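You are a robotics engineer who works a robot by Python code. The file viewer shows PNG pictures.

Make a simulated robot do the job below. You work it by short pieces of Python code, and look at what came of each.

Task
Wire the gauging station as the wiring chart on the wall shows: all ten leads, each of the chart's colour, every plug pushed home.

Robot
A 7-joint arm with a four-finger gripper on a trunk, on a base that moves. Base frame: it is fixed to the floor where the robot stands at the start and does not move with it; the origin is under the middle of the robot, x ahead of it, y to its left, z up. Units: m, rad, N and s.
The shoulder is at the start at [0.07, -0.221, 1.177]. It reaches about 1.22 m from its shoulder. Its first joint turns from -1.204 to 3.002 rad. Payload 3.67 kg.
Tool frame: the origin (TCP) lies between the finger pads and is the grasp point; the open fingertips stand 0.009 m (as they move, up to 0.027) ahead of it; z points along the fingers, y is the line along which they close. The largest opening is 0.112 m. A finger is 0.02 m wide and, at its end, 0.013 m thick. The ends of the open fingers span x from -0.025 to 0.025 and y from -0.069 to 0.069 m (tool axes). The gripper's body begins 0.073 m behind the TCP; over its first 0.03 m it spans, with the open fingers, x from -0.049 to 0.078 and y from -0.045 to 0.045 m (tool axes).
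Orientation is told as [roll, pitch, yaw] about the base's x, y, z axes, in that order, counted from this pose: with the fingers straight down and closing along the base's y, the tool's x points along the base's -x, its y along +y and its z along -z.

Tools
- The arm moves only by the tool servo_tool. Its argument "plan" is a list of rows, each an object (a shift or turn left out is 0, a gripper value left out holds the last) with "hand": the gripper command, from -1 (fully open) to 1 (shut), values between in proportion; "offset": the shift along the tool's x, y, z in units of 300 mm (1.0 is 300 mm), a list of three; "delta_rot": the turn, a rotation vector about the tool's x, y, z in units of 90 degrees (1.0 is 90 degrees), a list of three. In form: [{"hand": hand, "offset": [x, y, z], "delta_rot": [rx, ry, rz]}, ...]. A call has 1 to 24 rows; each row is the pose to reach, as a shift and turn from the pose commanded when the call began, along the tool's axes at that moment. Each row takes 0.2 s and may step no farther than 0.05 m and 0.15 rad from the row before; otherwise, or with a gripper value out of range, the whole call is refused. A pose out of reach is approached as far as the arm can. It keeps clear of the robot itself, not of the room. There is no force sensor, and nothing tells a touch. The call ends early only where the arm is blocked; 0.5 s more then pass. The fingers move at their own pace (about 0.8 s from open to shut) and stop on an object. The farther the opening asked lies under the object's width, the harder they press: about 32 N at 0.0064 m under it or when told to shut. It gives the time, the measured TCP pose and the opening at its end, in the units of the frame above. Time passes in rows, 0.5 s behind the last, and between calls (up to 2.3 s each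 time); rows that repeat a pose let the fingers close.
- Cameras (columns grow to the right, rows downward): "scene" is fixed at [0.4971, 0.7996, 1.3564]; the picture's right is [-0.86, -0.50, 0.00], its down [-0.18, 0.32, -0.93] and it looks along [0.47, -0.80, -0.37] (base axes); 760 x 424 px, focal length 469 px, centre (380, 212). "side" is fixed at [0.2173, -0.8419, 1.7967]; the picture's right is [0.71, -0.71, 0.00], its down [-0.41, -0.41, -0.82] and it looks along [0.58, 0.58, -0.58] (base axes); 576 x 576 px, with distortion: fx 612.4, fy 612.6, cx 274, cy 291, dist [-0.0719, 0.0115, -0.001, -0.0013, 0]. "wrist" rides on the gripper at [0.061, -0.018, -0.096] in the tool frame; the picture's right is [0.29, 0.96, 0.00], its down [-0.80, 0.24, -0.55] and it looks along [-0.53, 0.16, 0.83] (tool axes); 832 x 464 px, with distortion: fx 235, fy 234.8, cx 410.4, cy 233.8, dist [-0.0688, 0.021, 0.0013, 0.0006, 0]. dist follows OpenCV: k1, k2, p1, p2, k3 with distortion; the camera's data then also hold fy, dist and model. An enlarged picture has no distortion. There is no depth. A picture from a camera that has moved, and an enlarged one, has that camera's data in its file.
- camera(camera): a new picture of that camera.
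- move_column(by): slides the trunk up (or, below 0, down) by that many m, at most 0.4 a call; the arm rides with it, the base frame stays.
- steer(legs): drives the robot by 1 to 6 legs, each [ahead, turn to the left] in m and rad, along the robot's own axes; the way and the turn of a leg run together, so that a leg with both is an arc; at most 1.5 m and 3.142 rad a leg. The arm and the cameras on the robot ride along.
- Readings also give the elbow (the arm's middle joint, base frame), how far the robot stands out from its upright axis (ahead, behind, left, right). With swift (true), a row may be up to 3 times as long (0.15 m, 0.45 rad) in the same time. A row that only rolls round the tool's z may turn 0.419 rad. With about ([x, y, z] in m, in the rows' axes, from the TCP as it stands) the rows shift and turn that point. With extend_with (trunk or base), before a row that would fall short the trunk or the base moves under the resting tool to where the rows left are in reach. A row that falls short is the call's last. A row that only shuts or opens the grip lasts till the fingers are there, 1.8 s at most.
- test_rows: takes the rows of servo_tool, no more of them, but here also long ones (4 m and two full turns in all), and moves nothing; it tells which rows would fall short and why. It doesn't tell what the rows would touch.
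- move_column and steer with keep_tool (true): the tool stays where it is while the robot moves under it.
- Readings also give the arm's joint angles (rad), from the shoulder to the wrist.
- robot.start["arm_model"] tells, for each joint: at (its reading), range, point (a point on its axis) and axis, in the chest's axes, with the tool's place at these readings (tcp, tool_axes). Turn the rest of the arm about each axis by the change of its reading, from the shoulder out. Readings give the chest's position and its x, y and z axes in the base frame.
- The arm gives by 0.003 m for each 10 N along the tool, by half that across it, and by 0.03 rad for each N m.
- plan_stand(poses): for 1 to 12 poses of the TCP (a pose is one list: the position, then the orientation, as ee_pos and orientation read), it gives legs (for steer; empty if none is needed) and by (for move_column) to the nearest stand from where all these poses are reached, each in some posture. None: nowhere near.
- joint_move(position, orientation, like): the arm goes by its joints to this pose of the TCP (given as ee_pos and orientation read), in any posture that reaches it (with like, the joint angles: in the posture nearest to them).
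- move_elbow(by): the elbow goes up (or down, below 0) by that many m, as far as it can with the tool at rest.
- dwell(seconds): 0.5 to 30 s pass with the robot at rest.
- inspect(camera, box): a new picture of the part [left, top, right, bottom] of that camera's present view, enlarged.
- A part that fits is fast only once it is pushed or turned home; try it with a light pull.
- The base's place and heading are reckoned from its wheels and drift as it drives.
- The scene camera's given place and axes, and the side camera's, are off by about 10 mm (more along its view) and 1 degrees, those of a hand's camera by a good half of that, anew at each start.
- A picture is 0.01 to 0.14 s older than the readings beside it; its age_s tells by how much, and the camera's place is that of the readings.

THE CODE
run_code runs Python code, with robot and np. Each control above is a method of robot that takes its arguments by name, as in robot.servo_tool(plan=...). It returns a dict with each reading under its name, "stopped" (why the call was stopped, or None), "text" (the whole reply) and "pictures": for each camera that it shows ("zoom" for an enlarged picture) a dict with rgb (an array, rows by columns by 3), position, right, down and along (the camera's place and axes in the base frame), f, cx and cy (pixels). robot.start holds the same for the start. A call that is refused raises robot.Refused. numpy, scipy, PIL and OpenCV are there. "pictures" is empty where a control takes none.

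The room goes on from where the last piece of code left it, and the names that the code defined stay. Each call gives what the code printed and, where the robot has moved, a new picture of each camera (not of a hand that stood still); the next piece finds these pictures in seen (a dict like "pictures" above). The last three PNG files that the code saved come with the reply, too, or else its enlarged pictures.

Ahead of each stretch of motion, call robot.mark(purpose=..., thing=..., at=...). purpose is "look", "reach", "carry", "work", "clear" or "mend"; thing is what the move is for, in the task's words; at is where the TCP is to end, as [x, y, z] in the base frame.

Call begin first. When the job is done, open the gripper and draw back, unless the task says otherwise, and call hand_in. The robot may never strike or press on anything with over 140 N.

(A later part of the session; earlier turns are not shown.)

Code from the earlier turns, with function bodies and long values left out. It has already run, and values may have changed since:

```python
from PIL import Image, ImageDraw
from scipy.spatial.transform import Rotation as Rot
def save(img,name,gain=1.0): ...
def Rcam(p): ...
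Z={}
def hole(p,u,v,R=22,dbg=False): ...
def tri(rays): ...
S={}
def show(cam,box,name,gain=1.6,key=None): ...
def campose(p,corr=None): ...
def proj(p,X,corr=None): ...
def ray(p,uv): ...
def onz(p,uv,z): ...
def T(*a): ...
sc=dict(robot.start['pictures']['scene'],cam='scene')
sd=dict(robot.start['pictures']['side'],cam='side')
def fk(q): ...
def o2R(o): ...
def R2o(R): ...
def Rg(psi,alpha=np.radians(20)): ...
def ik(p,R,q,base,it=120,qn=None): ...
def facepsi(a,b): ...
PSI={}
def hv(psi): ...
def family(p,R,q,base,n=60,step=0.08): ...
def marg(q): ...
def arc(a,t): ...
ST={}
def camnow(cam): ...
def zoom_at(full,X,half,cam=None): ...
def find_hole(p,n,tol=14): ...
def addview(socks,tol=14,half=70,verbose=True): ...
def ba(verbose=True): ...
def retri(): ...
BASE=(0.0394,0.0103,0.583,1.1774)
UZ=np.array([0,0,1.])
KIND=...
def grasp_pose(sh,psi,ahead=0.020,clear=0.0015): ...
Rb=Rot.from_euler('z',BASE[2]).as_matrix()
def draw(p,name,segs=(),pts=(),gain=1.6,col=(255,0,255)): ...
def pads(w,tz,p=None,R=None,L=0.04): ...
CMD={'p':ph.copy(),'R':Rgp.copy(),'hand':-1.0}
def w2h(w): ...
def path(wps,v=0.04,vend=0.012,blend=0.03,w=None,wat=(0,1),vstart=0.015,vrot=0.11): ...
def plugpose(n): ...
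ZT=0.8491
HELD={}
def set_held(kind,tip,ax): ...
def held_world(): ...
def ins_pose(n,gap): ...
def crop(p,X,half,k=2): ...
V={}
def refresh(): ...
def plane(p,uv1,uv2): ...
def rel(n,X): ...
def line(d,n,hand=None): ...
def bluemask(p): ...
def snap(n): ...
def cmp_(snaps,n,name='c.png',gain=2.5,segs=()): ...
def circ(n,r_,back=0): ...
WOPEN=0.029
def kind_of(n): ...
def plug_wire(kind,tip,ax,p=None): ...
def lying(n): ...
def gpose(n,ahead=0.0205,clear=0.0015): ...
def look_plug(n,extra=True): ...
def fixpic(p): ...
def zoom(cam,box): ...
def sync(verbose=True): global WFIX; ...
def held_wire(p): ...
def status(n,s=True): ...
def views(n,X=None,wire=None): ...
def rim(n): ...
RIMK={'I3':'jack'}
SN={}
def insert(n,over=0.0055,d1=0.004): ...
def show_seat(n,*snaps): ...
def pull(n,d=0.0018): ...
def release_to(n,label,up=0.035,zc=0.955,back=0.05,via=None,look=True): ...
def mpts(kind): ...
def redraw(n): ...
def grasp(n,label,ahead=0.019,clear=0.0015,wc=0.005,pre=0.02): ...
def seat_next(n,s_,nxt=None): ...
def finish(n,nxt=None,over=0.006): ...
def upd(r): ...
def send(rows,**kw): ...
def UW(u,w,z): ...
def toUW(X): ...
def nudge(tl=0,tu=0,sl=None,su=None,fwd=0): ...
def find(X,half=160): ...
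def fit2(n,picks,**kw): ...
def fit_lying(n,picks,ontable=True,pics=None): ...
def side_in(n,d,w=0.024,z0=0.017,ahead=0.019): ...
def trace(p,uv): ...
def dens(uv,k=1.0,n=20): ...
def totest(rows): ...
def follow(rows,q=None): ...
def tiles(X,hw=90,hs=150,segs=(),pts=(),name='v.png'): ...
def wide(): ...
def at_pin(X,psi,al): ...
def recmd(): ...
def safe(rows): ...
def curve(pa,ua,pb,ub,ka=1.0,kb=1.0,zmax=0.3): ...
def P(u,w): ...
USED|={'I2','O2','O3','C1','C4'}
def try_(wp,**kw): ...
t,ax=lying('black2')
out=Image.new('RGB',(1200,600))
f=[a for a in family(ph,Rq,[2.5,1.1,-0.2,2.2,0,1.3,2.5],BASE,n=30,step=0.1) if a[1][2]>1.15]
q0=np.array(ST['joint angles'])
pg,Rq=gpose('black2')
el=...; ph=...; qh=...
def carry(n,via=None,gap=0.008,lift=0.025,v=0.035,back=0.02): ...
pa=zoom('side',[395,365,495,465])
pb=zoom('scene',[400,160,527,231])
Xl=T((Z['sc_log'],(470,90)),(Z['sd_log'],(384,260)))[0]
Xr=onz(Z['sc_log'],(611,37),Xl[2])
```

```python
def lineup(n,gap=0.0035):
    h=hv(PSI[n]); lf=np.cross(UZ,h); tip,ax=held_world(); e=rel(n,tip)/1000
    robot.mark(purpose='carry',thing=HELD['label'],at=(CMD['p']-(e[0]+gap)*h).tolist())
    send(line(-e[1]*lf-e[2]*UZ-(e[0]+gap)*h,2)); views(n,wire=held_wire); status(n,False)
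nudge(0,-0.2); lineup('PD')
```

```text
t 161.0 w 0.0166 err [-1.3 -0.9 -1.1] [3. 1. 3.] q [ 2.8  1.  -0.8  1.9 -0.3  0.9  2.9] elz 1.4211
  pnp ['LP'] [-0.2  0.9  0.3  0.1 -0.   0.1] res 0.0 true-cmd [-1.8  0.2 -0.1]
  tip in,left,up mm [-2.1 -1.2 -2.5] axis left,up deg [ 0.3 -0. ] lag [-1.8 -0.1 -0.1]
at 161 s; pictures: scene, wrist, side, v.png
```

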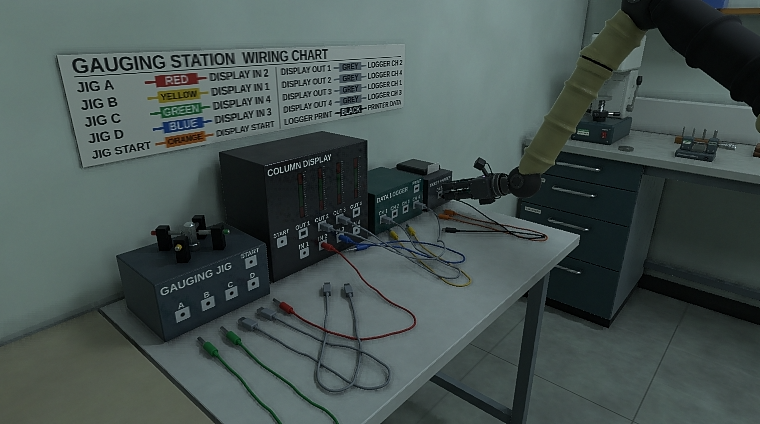

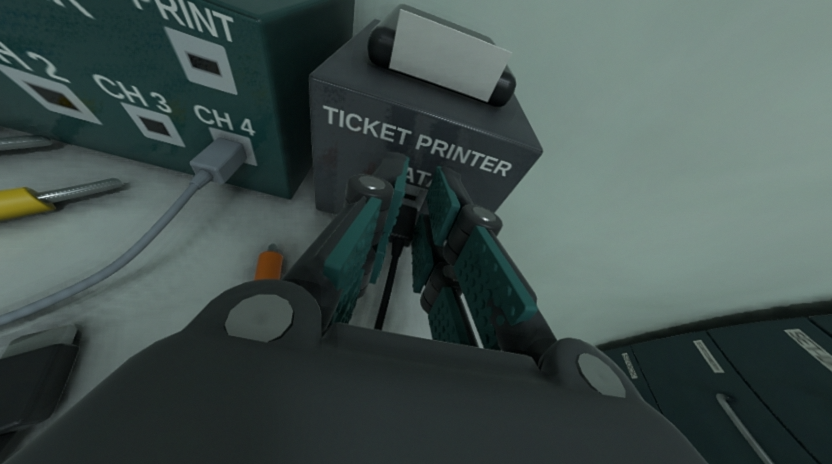

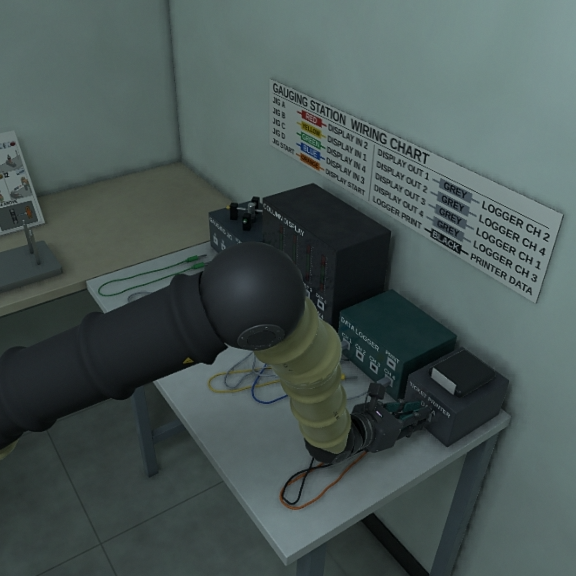

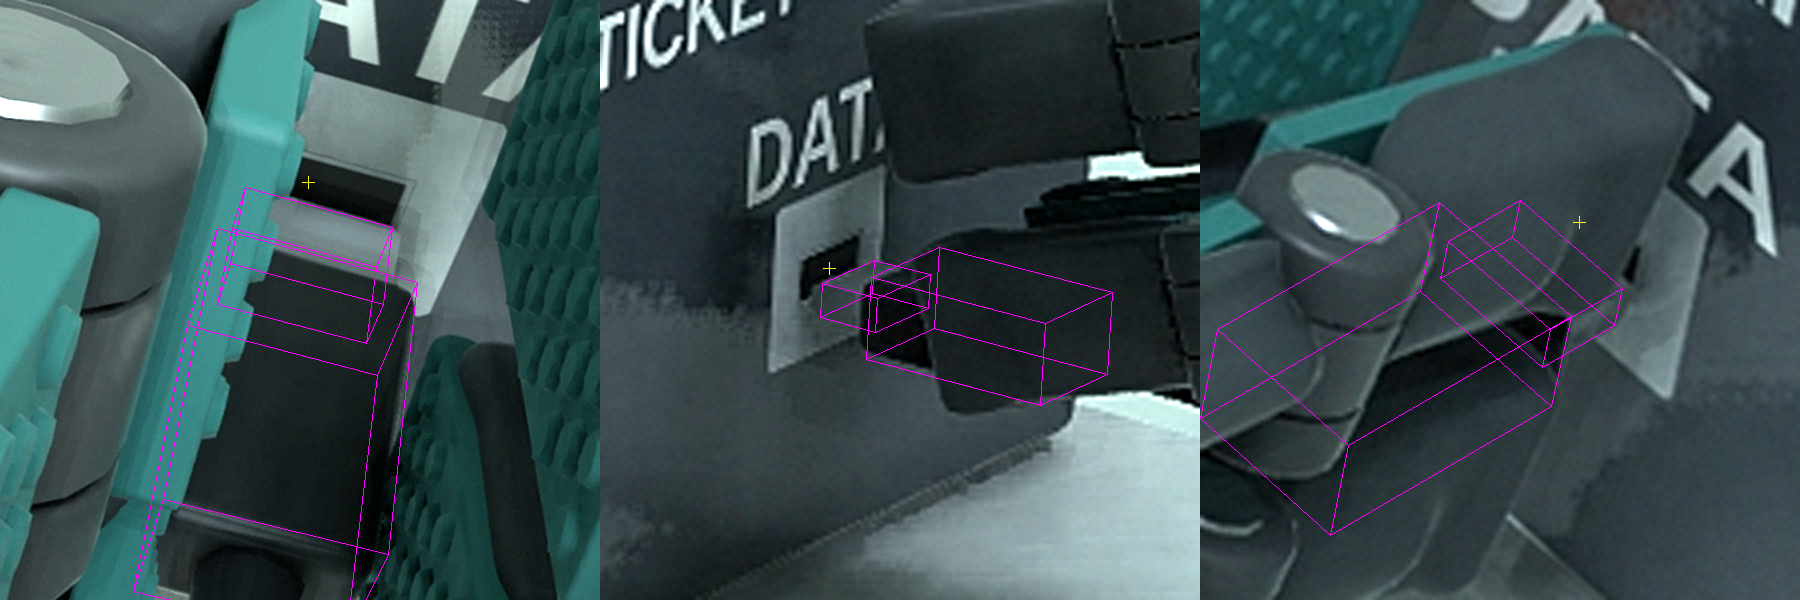

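```python
lineup('PD',gap=0.0025)
```

```text
t 161.7 w 0.0166 err [-1.2 -1.6 -1.7] [4. 4. 5.] q [ 2.8  1.  -0.8  1.9 -0.3  0.9  2.9] elz 1.4244
  pnp ['LP'] [-0.2  0.8  0.3  0.1 -0.   0.1] res 0.0 true-cmd [-1.5 -0.2 -1. ]
  tip in,left,up mm [-2.1 -0.5 -0.8] axis left,up deg [ 0.2 -0.1] lag [-1.4 -0.5 -1. ]
at 162 s; pictures: scene, wrist, side, v.png
```

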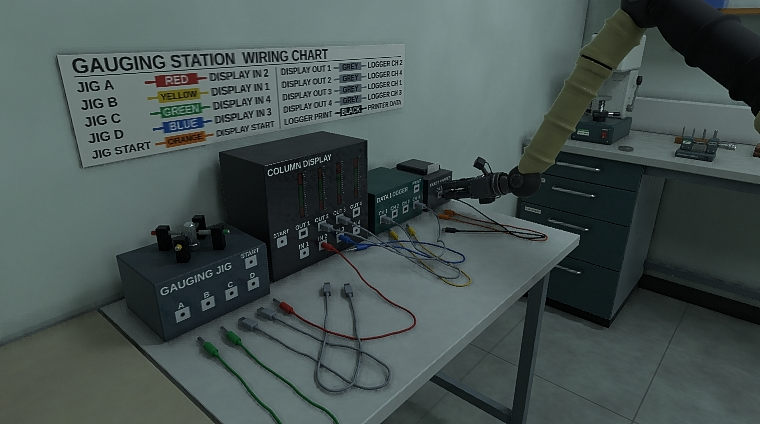

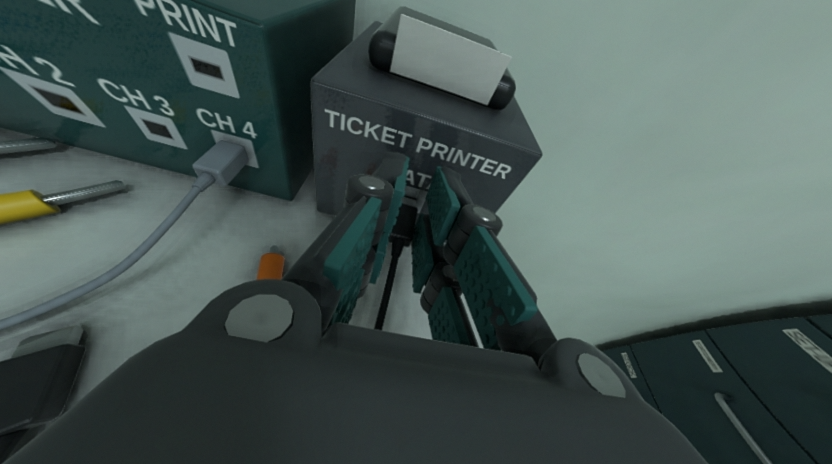

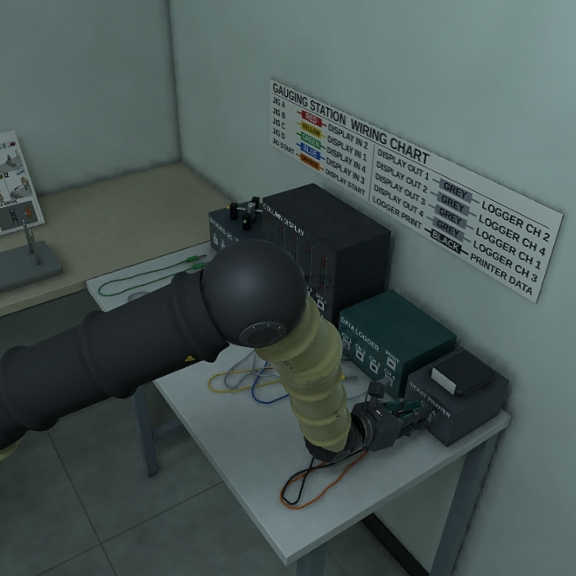

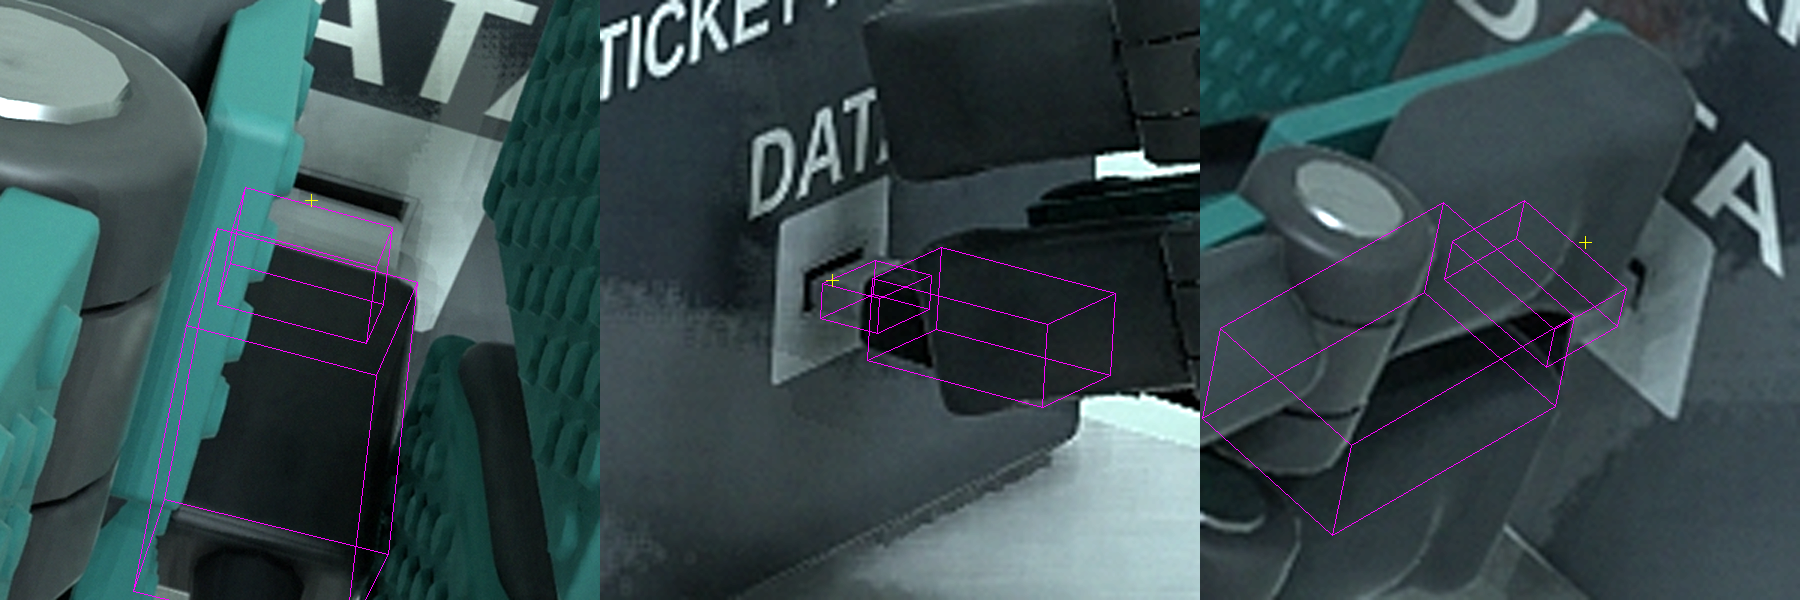

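```python
def insert(n,over=0.0055,d1=0.004,gain=0.7):
    h=hv(PSI[n]); lf=np.cross(UZ,h); k=KIND[HELD['kind']]
    tip,ax=held_world(); e=rel(n,tip)/1000; lag=rel(n,S[n]+ST['p']-CMD['p'])/1000
    rv=np.cross(ax,h); Rc=Rot.from_rotvec(rv if np.linalg.norm(rv)>0.008 else rv*0).as_matrix()
    # the part of the lag beyond the usual one tends to vanish once the arm moves on
    ex=(lag-np.array([lag[0],-0.0005,-0.0002]))*(1-gain); e2=e-ex
    R=Rc@CMD['R']; base=tip+Rc@(CMD['p']-tip)-e2[1]*lf-e2[2]*UZ-e[0]*h
    ST['base']=base; hd=CMD['hand']
    robot.mark(purpose='work',thing=HELD['label'],at=(base+k['pin']*h).tolist())
    send([(base+d*h,R,hd) for d in(max(-0.003,e[0]+0.0003),0.0005,d1)]); e=status(n)
    if e[0]<d1*1000-2.4: views(n,wire=held_wire); raise RuntimeError('blocked at the mouth')
    D=k['pin']+over-d1; send(line(D*h,max(2,int(np.ceil(D/0.0065))))); status(n)
    SN[n]=snap(n); RIMK[n]=HELD['kind']; USED.add(n)
finish('PD',over=0.0055)
```

```text
t 162.7 w 0.0163 err [-2.8 -0.5 -0.1] [ 3. 14.  1.] q [ 2.8  1.  -0.8  1.9 -0.3  0.9  2.9] elz 1.4315
  pnp ['LP'] [-0.2  0.6  0.2  0.  -0.   0.1] res 0.0 true-cmd [-4.2 -0.2  0.1]
  tip in,left,up mm [ 1.  -0.5  0.2] axis left,up deg [ 0.2 -0.8] lag [-4.1 -1.   0.1]
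  pnp ['LP'] [-0.2  0.7  0.2  0.1 -0.   0.1] res 0.0 true-cmd [-4.2 -0.1  0.1]
Traceback (most recent call last):
  File "code78", line 15, in <module>
    finish('PD',over=0.0055)
    ~~~~~~^^^^^^^^^^^^^^^^^^
  File "code37", line 11, in finish
    insert(n,over=over); s_=pull(n); seat_next(n,s_,nxt)
    ~~~~~~^^^^^^^^^^^^^
  File "code78", line 12, in insert
    if e[0]<d1*1000-2.4: views(n,wire=held_wire); raise RuntimeError('blocked at the mouth')
                                                  ^^^^^^^^^^^^^^^^^^^^^^^^^^^^^^^^^^^^^^^^^^
RuntimeError: blocked at the mouth
at 163 s; pictures: scene, wrist, side, v.png
```

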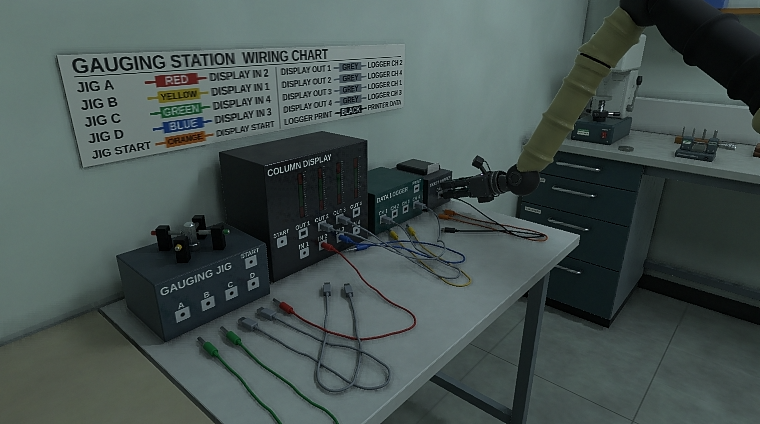

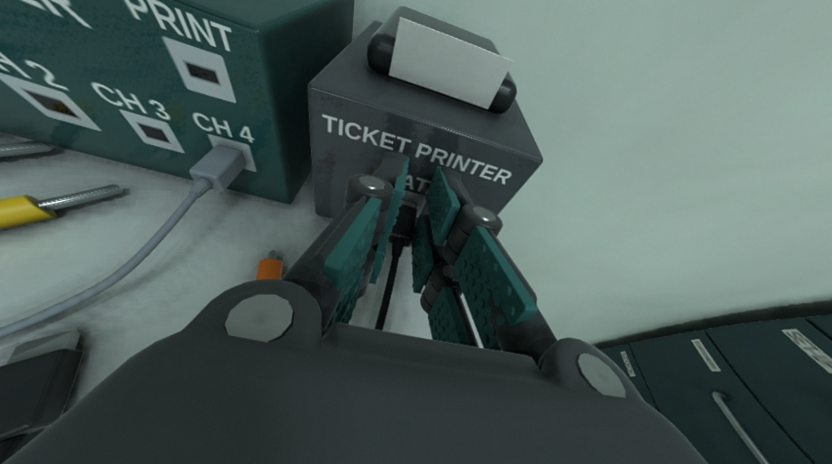

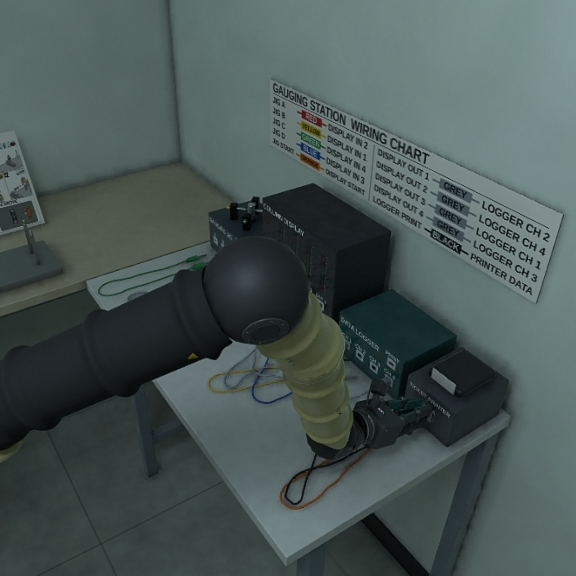

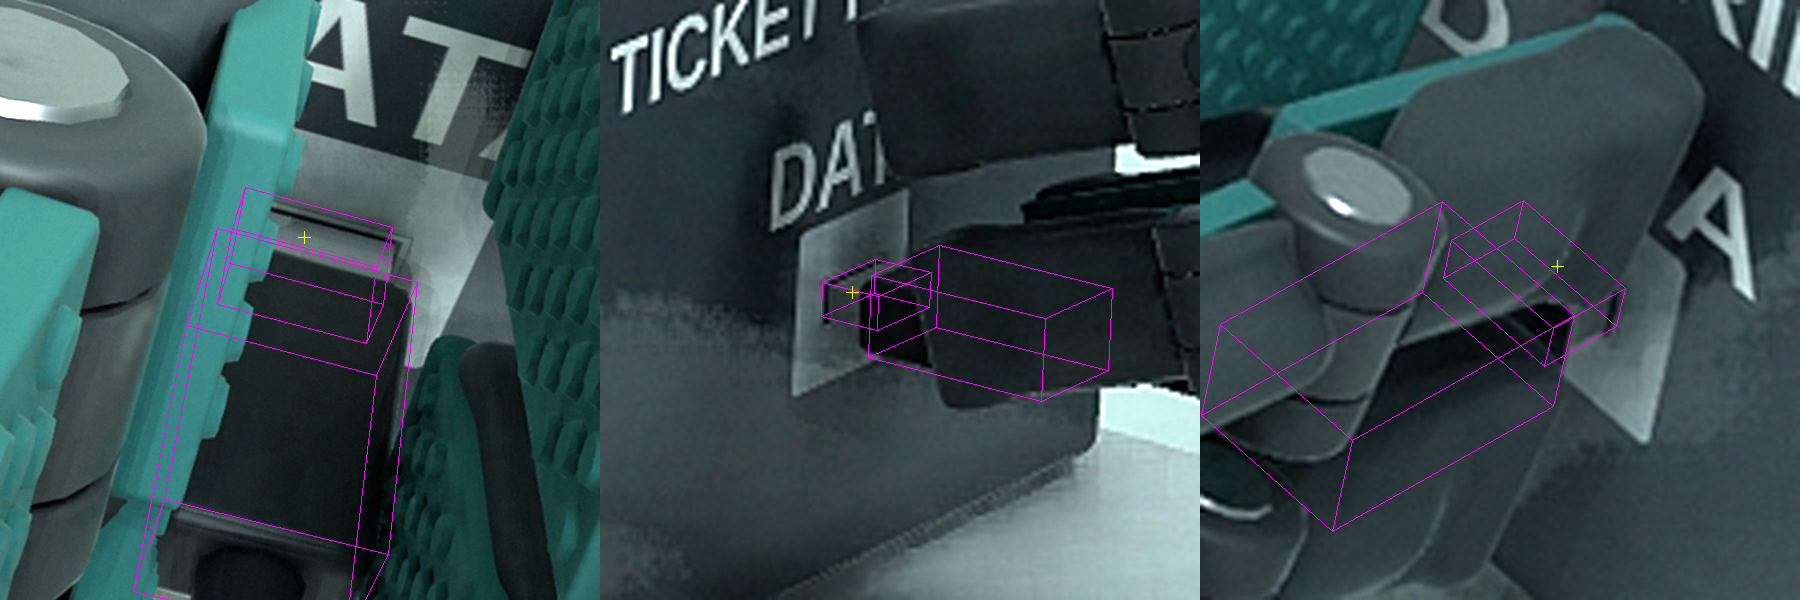

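```python
n='PD'; h=hv(PSI[n])
send(line((KIND['black']['pin']+0.006-0.004)*h,2)); status(n); s1=snap(n); RIMK[n]='black'; USED.add(n)
s2=pull(n,d=0.0012); show_seat(n,s1,s2)
```

```text
t 163.3 w 0.0163 err [-6.7  0.5 -0.7] [ 1. 19. -4.] q [ 2.8  1.  -0.8  1.9 -0.3  0.9  2.9] elz 1.4249
  pnp ['LP'] [ 0.1  0.8  1.8  0.1 -0.1  0.1] res 0.1 true-cmd [-7.8  2.1  0.5]
  tip in,left,up mm [7.4 0.9 0.5] axis left,up deg [ 0.1 -1. ] lag [-8.1  0.6  0.5]
t 163.9 w 0.0163 err [ 1.2  0.4 -0.2] [4. 2. 4.] q [ 2.8  1.  -0.8  1.9 -0.3  0.9  2.9] elz 1.423
  pnp [] [0. 0. 0. 0. 0. 0.] res None true-cmd [ 1.1 -2.2 -1.4]
  tip in,left,up mm [ 8.7 -1.4 -0.7] axis left,up deg [ 0.3 -0.1] lag [ 1.5 -1.9 -1.4]
at 164 s; pictures: scene, wrist, side, c.png
```

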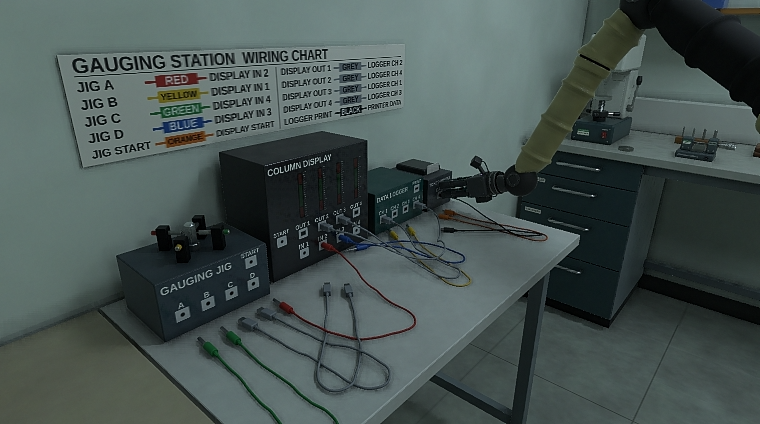

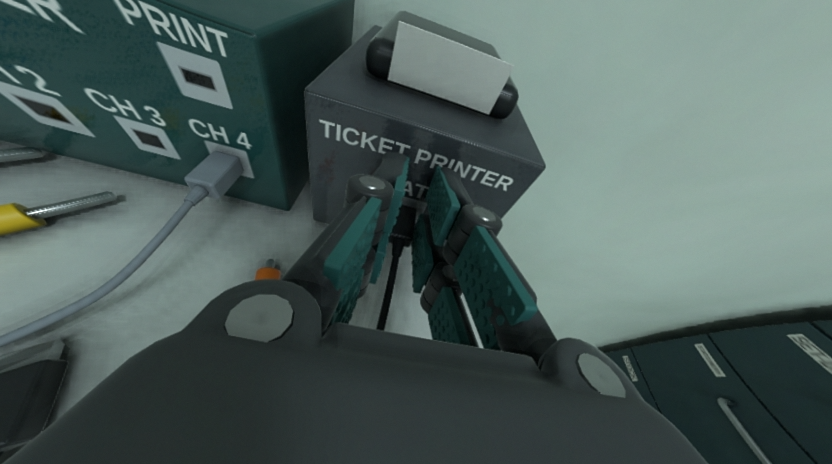

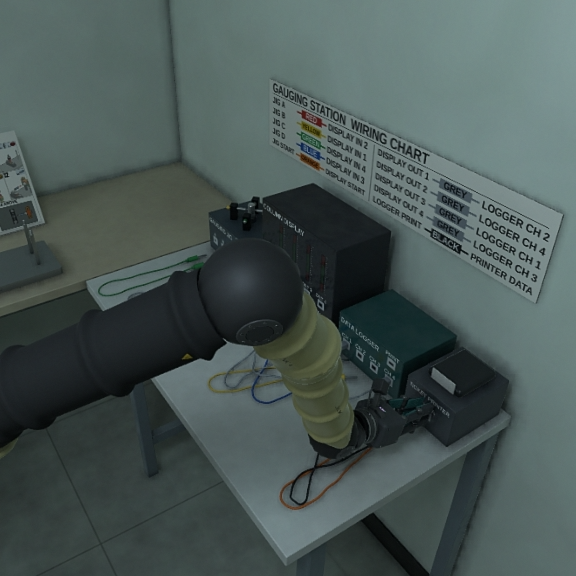

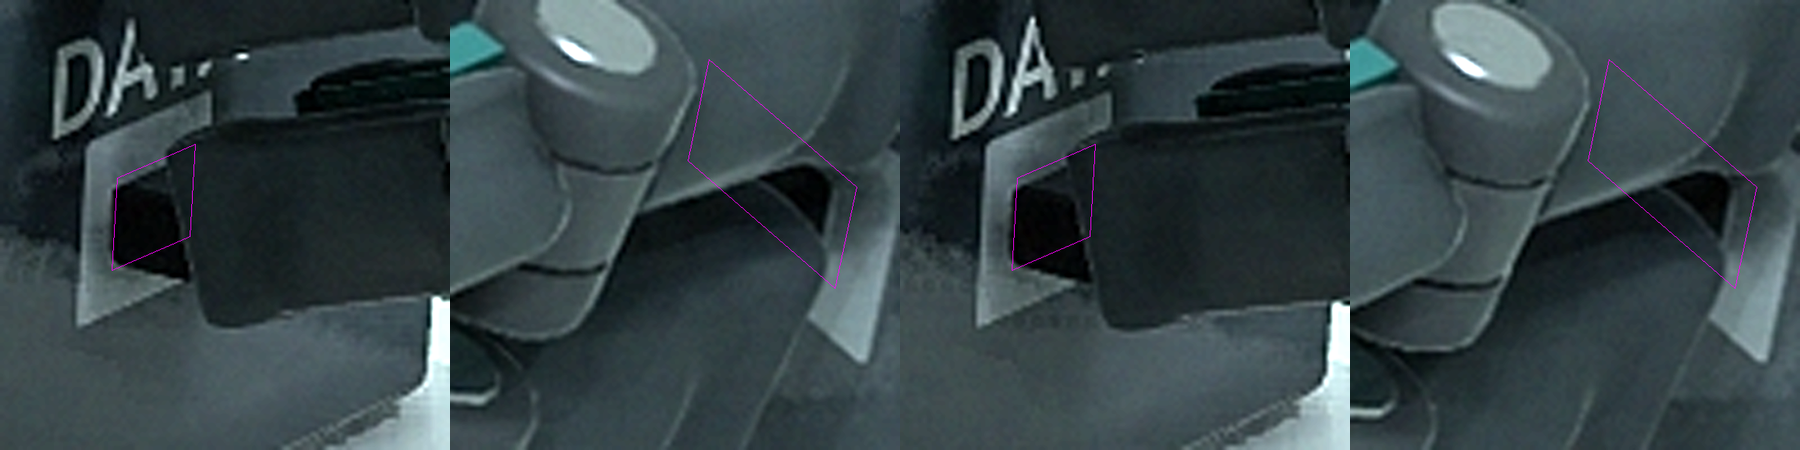

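```python
X=onz(sc,(452,230),ZT+0.006); print(toUW(X)); find(X,half=130)
f=sync(); p=zoom_at(f,X,110); save(p['rgb'],'a.png',2)
```

```text
[-0.1283  0.131   0.8551]
  pnp [] [0. 0. 0. 0. 0. 0.] res None true-cmd [ 1.1 -2.2 -1.4]
at 164 s; pictures: c.png, a.png
```

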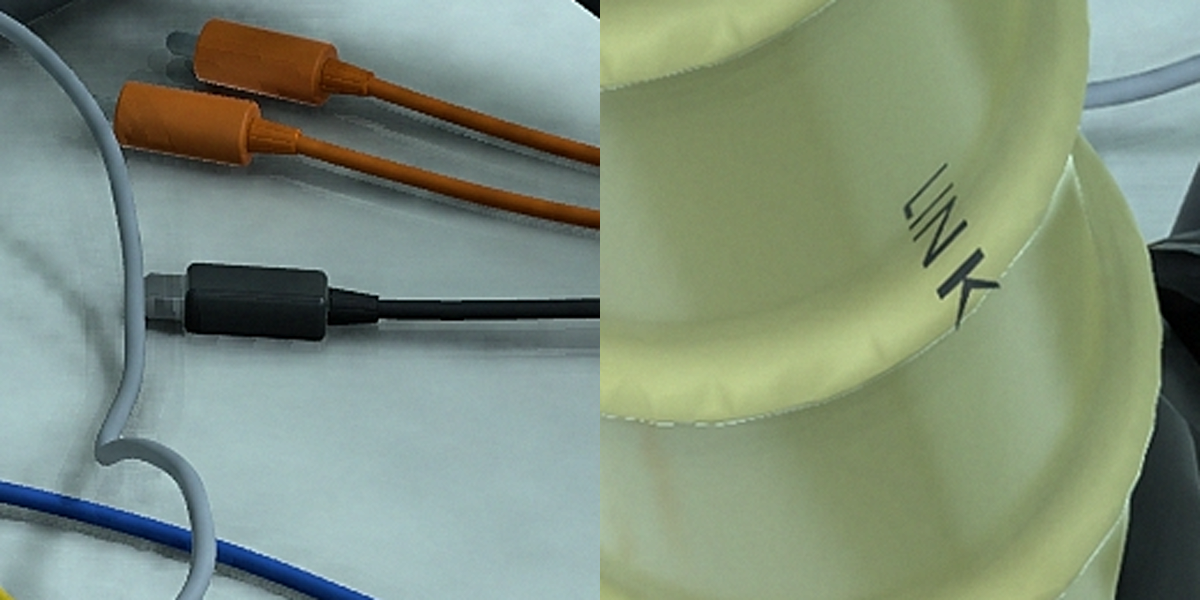

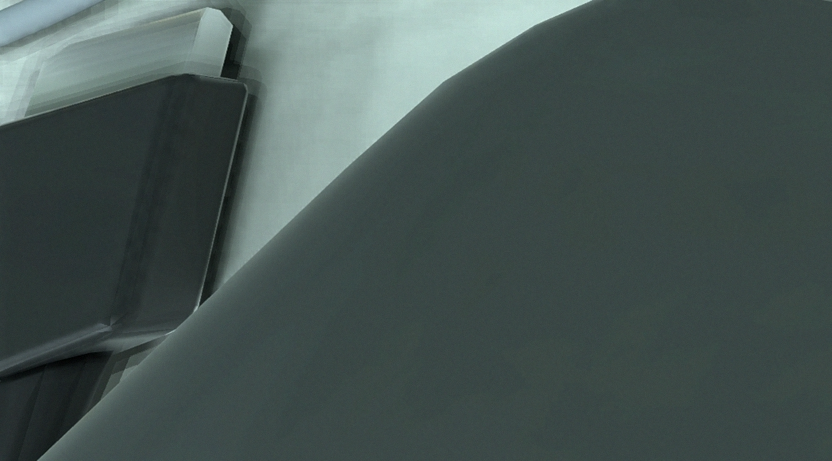

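```python
fit_lying('black1',[('s','s',186,299),('s','r',327,305),('s','e',379,308)])
def release_rows(n,up=0.035,zc=0.955,back=0.05,via=None,w=None):
    w=WOPEN if w is None else w
    hh=CMD['R'][:,2].copy(); hh[2]=0; hh/=np.linalg.norm(hh)
    p1=CMD['p']-0.035*hh+0.018*UZ
    pg,Rq=gpose(n); hq=Rq[:,2]*[1,1,0]; hq/=np.linalg.norm(hq)
    zc=max(zc,p1[2]+0.012); p2=CMD['p']-back*hh; p2[2]=zc; p3=pg-0.015*hq; p3[2]=zc
    R1=CMD['R']; first=[(CMD['p'],R1,w2h(w))]; h0=CMD['hand']; CMD['hand']=w2h(w)
    rows=path([(p1,R1),(p2,R1)]+(via or [])+[(p3,Rq),(pg+up*UZ,Rq)],v=0.04,vend=0.01,blend=0.025); CMD['hand']=h0
    return first+rows,p1,pg,Rq
def release_to(n,label,look=True,**kw):
    rows,p1,pg,Rq=release_rows(n,**kw); safe(rows+[(pg,Rq,rows[-1][2])])
    robot.mark(purpose='clear',thing=HELD.get('label','lead'),at=p1.tolist()); send(rows[:3])
    robot.mark(purpose='reach',thing=label,at=pg.tolist()); send(rows[3:])
    if look: look_plug(n)
rows,p1,pg,Rq=release_rows('black1',zc=0.945); print(follow(rows))
release_to('black1','black lead',zc=0.945)
```

```text
black1 tip [ 0.9506 -0.2883  0.8545] uw [-0.1103  0.1065] yaw,pitch [22.7 -0.9] max res 2.0 zc 0.0057
(array([ 2.96,  1.  , -0.89,  2.04, -0.97,  0.8 ,  2.99]), array([0.01, 0.  , 1.42]), np.float64(0.036))
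Traceback (most recent call last):
  File "code81", line 18, in <module>
    release_to('black1','black lead',zc=0.945)
    ~~~~~~~~~~^^^^^^^^^^^^^^^^^^^^^^^^^^^^^^^^
  File "code81", line 13, in release_to
    rows,p1,pg,Rq=release_rows(n,**kw); safe(rows+[(pg,Rq,rows[-1][2])])
                                        ~~~~^^^^^^^^^^^^^^^^^^^^^^^^^^^^
  File "code57", line 6, in safe
    if 'every row is in reach' not in t: raise RuntimeError(t)
                                         ^^^^^^^^^^^^^^^^^^^^^
RuntimeError: would fall short: row 9, 10, 11, 12 (row 9: joint 1, 7 at its end (1 is at the shoulder); short by 0.015 m and 0.07 rad; another posture of the arm reaches the last pose; with extend_with the robot looks for a place from which the rows are in reach)
at 164 s; pictures: scene, wrist, side
```

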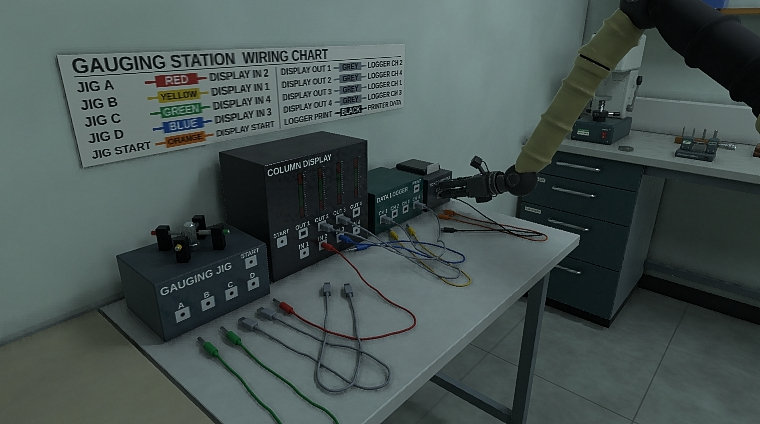

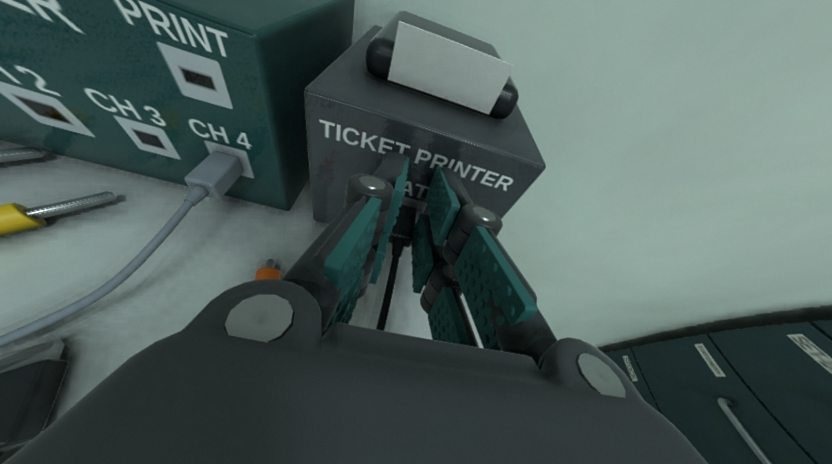

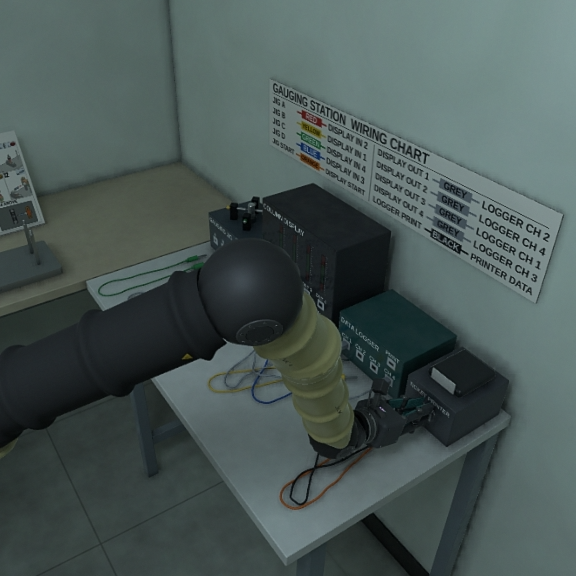

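```python
q0=np.array(ST['joint angles']); B0=BASE
for dz in(0,0.1,0.2):
    BASE=B0[:3]+(B0[3]+dz,)
    q=q0
    for s_ in np.linspace(0,1,6): q,e,el=ik(rows[2][0],rows[2][1],q,B0[:3]+(B0[3]+dz*s_,))
    f=family(rows[2][0],rows[2][1],q,BASE,n=60,step=0.08); lo=min(f,key=lambda a:a[1][2])
    print(dz,q.round(2),follow(rows[2:]+[(pg,Rq,0)],q),'lowest elbow',lo[0].round(2),lo[1].round(2),follow(rows[2:]+[(pg,Rq,0)],lo[0]))
BASE=B0
```

```text
0 [ 2.84  0.93 -0.83  1.97 -0.3   0.92  2.91] (array([ 2.94,  1.07, -0.87,  2.01, -0.97,  0.81,  2.97]), array([0.01, 0.  , 1.39]), np.float64(0.036)) lowest elbow [ 2.94  0.98 -0.85  1.97 -0.29  0.9   2.81] [ 0.53 -0.47  1.43] (array([ 2.94,  1.07, -0.87,  2.01, -0.97,  0.81,  2.97]), array([0.01, 0.  , 1.39]), np.float64(0.036))
0.1 [ 2.71  1.12 -0.71  1.88 -0.34  1.    2.84] (array([ 2.74,  1.25, -0.71,  1.9 , -0.99,  0.86,  2.9 ]), array([0.03, 0.  , 1.4 ]), np.float64(0.0)) lowest elbow [ 2.94  1.21 -0.82  1.88 -0.34  0.95  2.68] [ 0.54 -0.52  1.43] (array([ 2.94,  1.31, -0.84,  1.9 , -1.  ,  0.79,  2.83]), array([0.02, 0.  , 1.38]), np.float64(0.0001))
0.2 [ 2.55  1.35 -0.5   1.75 -0.41  1.01  2.71] (array([ 2.5 ,  1.5 , -0.41,  1.75, -1.08,  0.78,  2.79]), array([0.1 , 0.  , 1.38]), np.float64(0.0)) lowest elbow [ 2.91  1.44 -0.76  1.75 -0.43  0.96  2.59] [ 0.53 -0.55  1.41] (array([ 2.91,  1.53, -0.78,  1.75, -1.09,  0.74,  2.76]), array([0.06, 0.  , 1.37]), np.float64(0.0))
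at 164 s; pictures: none, as the robot has not moved
```

```python
rows,p1,pg,Rq=release_rows('black1',zc=0.945)
robot.mark(purpose='clear',thing='black lead',at=p1.tolist()); send(rows[:3])
robot.mark(purpose='reach',thing='black lead',at=pg.tolist())
r=upd(robot.move_column(by=0.2,keep_tool=True)); print(r['text'][:420]); BASE=BASE[:3]+(r['chest position'][2],)
print('moved',(ST['p']-CMD['p'])*1000,Rot.from_matrix(ST['R']@CMD['R'].T).as_rotvec()*1000)
send(safe(rows[3:])); look_plug('black1')
p=zoom_at(ST['full'],S['PD']-0.012*hv(PSI['PD']),70); draw(p,'a.png',rim('PD'),gain=2)
```

```text
t 166.0 w 0.0292 err [ 4.2 -5.2 -4.8] [6. 1. 1.] q [ 2.8  0.9 -0.8  2.  -0.3  0.9  2.9] elz 1.4432
time: 169.7
ee_pos: [0.9582, -0.4426, 0.9352]
orientation: [-0.006, 1.248, 2.954]
width: 0.0292
joint angles: [2.599, 1.34, -0.543, 1.798, -0.396, 1.047, 2.677]
elbow: [0.5654, -0.5161, 1.4492]
trunk travel left (down, up): [-0.825, 0.015]
robot x, y, heading: [0.0373, 0.0096, 0.583]
stands out: [0.561, 0.28, 0.3, 0.928]
chest position: [0.055, -0.013, 1.3826]
chest axes: [[0.8349, 0.5503, -0.0003], [-0.5502, 0.8348,
moved [ 2.9949 -3.779  -4.0184] [2.1034 0.9125 0.4892]
t 172.9 w 0.0292 err [ 1.4 -2.1 -0.3] [-0. -2. -1.] q [ 2.6  1.4 -0.5  1.8 -1.   0.9  2.8] elz 1.4399
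  pnp ['LP', 'C3', 'C2', 'I4'] [-0.6  0.7  0.9  0.8 -0.2  0.2] res 0.6 true-cmd [ 1.  -1.2  1. ]
at 173 s; pictures: scene, wrist, side, v.png, a.png
```

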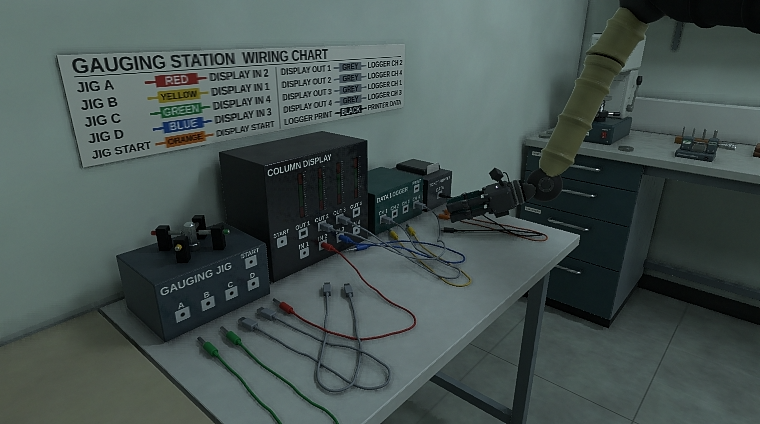

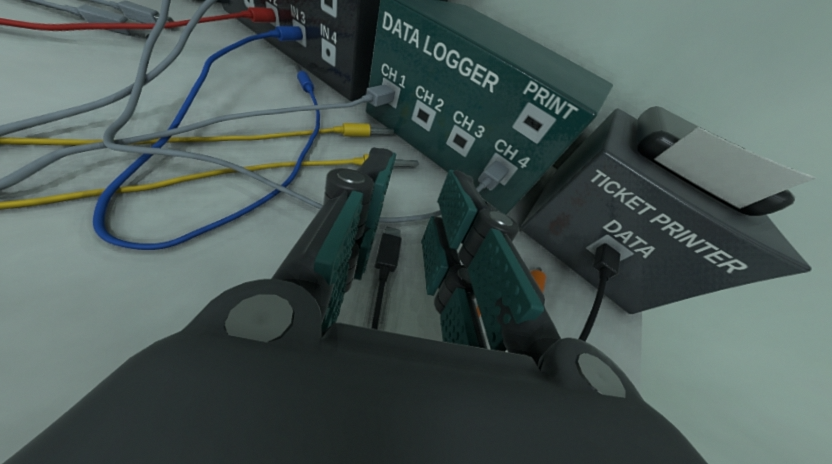

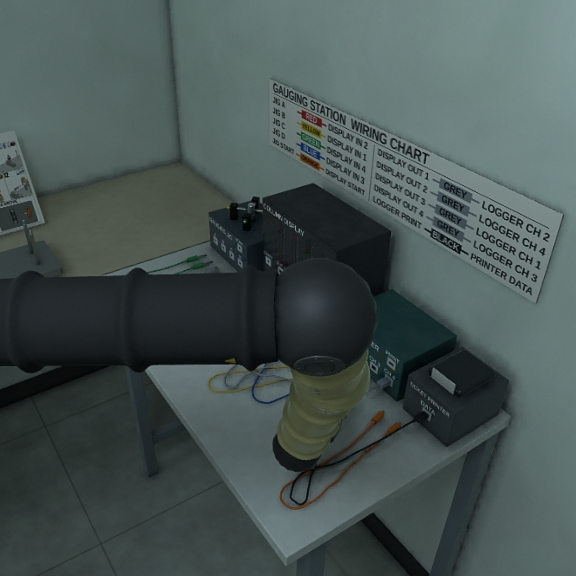

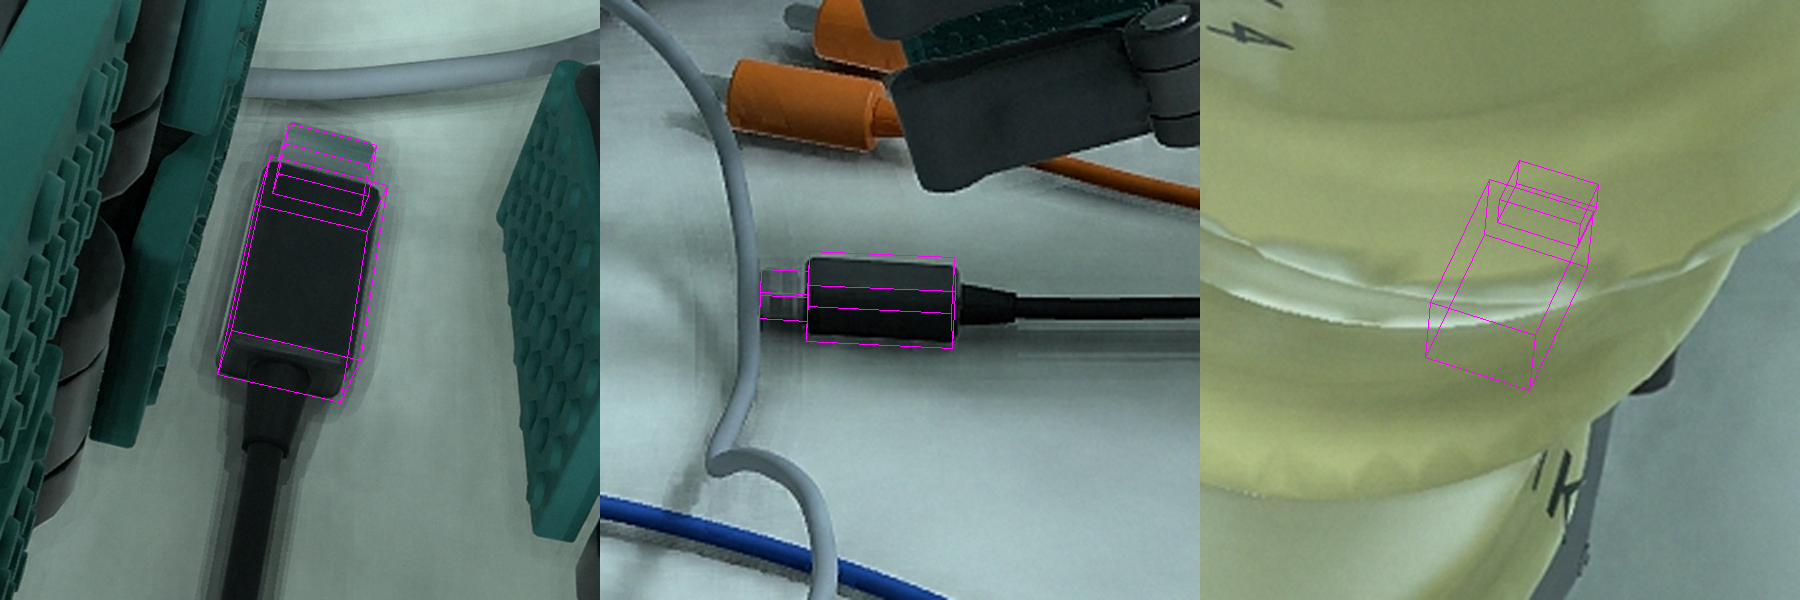

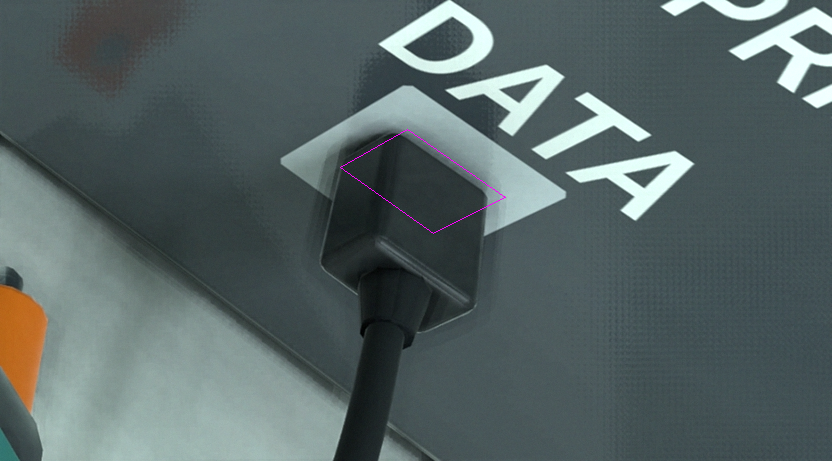

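```python
fit_lying('black1',[('w','tl',289,126),('w','tr',375,146),('w','e',264,447),('s','s',806,297),('s','r',957,303),('s','e',1016,308)])
grasp('black1','black lead',ahead=0.019,clear=0.0018)
carry('LP',lift=0.06,back=0.04)
```

```text
black1 tip [ 0.9507 -0.288   0.8545] uw [-0.11    0.1065] yaw,pitch [21.6 -1.4] max res 1.6 zc 0.0059
t 175.1 w 0.0159 err [ 1.1 -0.7  0.2] [-0.  2.  2.] q [ 2.5  1.5 -0.4  1.8 -1.   0.8  2.7] elz 1.3787
  pnp ['C3', 'C2', 'I4'] [ 0.6 -0.4  1.2 -0.3 -0.2 -0. ] res 0.3 true-cmd [1.1 0.8 1.3]
  held {'kind': 'black', 'tip': array([-0.0131,  0.    ,  0.0505]), 'ax': array([0.3198, 0.    , 0.9475]), 'label': 'black lead'}
t 178.7 w 0.0163 err [-1.1  2.9  1.2] [ 2. -1.  4.] q [ 2.6  1.6 -0.1  1.8 -0.2  1.   2.1] elz 1.3286
  pnp ['C2', 'I4'] [ 0.8  1.2  0.5 -0.2 -0.1  0.4] res 0.6 true-cmd [-2.   2.9  1.1]
  tip in,left,up mm [-10.4   2.6   1.2] axis left,up deg [0.1 0.2] lag [-2.5  2.5  1.1]
at 179 s; pictures: scene, wrist, side, v.png
```

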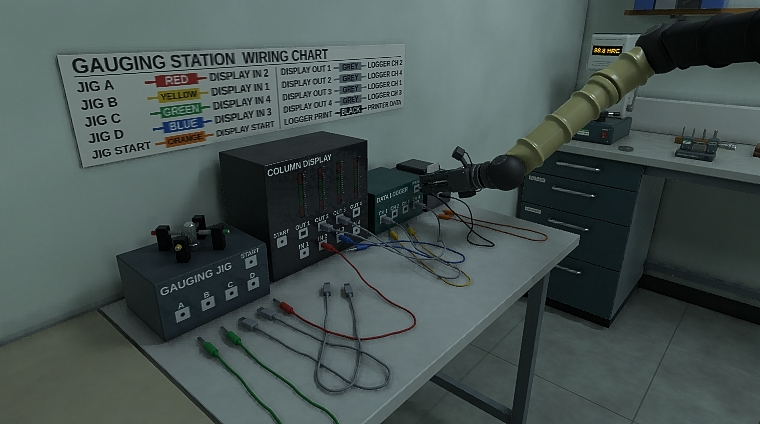

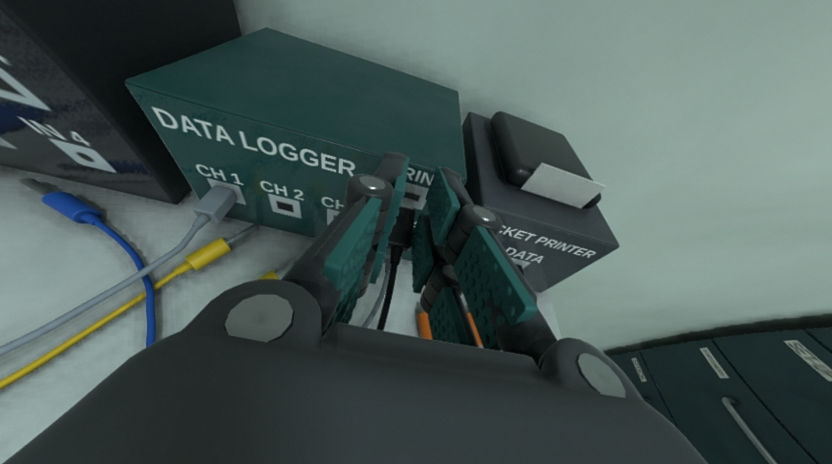

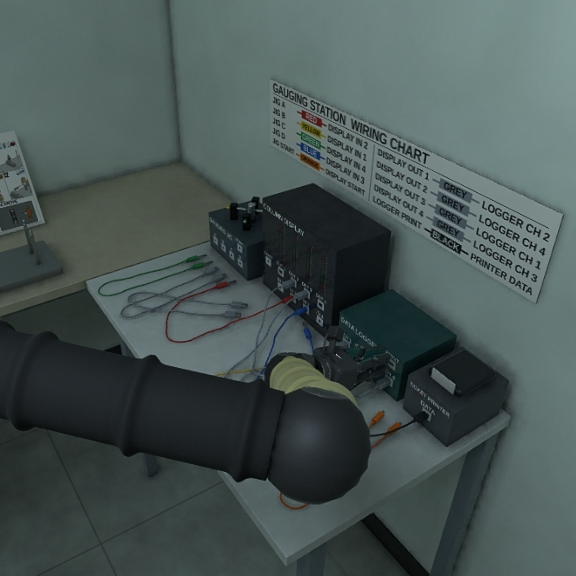

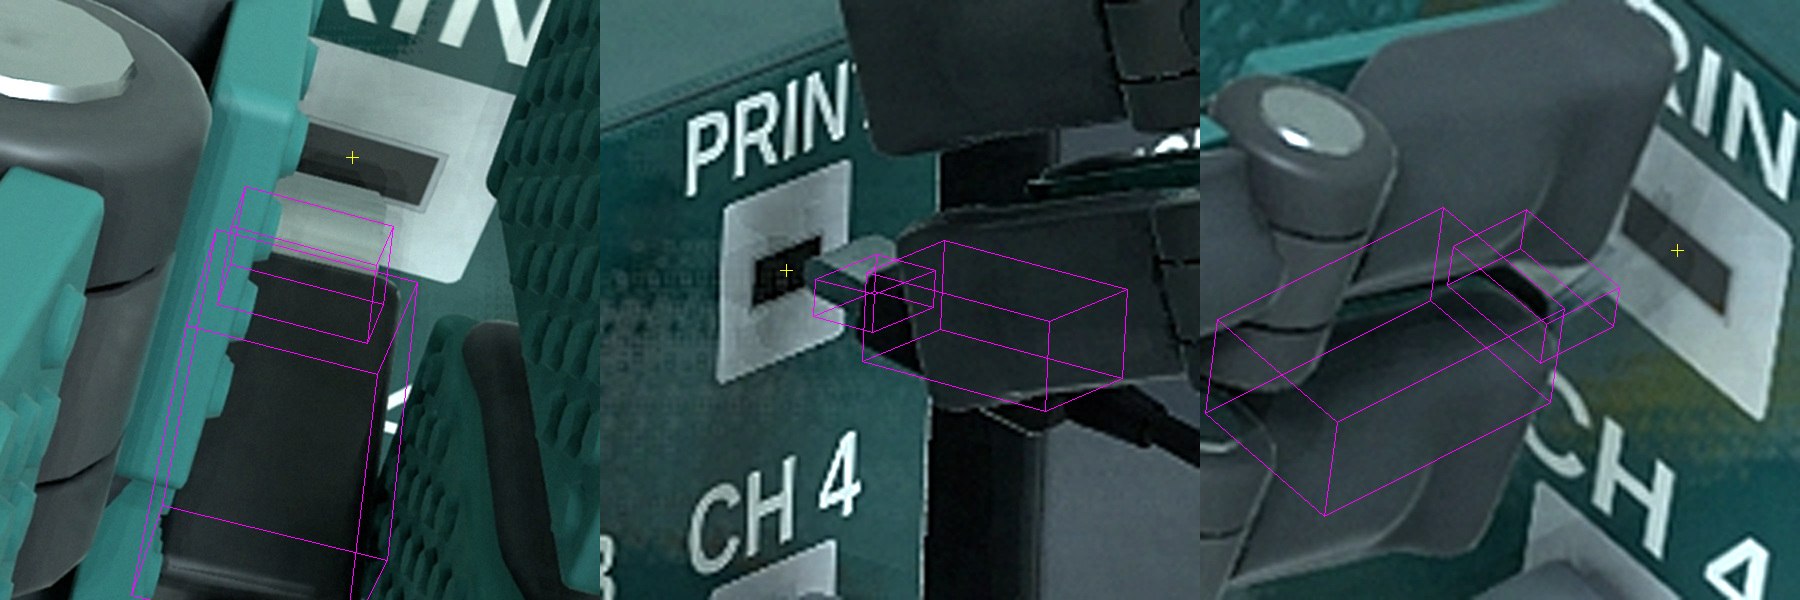

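```python
def clean(X=None,name='v.png'):
    f=sync(); tip,ax=held_world(); X=tip-0.016*ax if X is None else X
    V['w']=crop(zoom_at(f,X,80),X,230,600/460); V['s']=crop(zoom_at(sc,X,64),X,60,5); V['d']=crop(zoom_at(sd,X,48),X,75,4)
    out=Image.new('RGB',(1800,600))
    for i,k in enumerate('wsd'): out.paste(Image.fromarray((255*(V[k]['rgb']/255.*1.8).clip(0,1)**0.7).astype(np.uint8)),(600*i,0))
    out.save(name)
clean()
```

```text
pnp ['C2', 'I4'] [ 0.8  1.2  0.6 -0.1 -0.1  0.4] res 0.6 true-cmd [-2.1  2.8  1.1]
at 179 s; pictures: v.png
```

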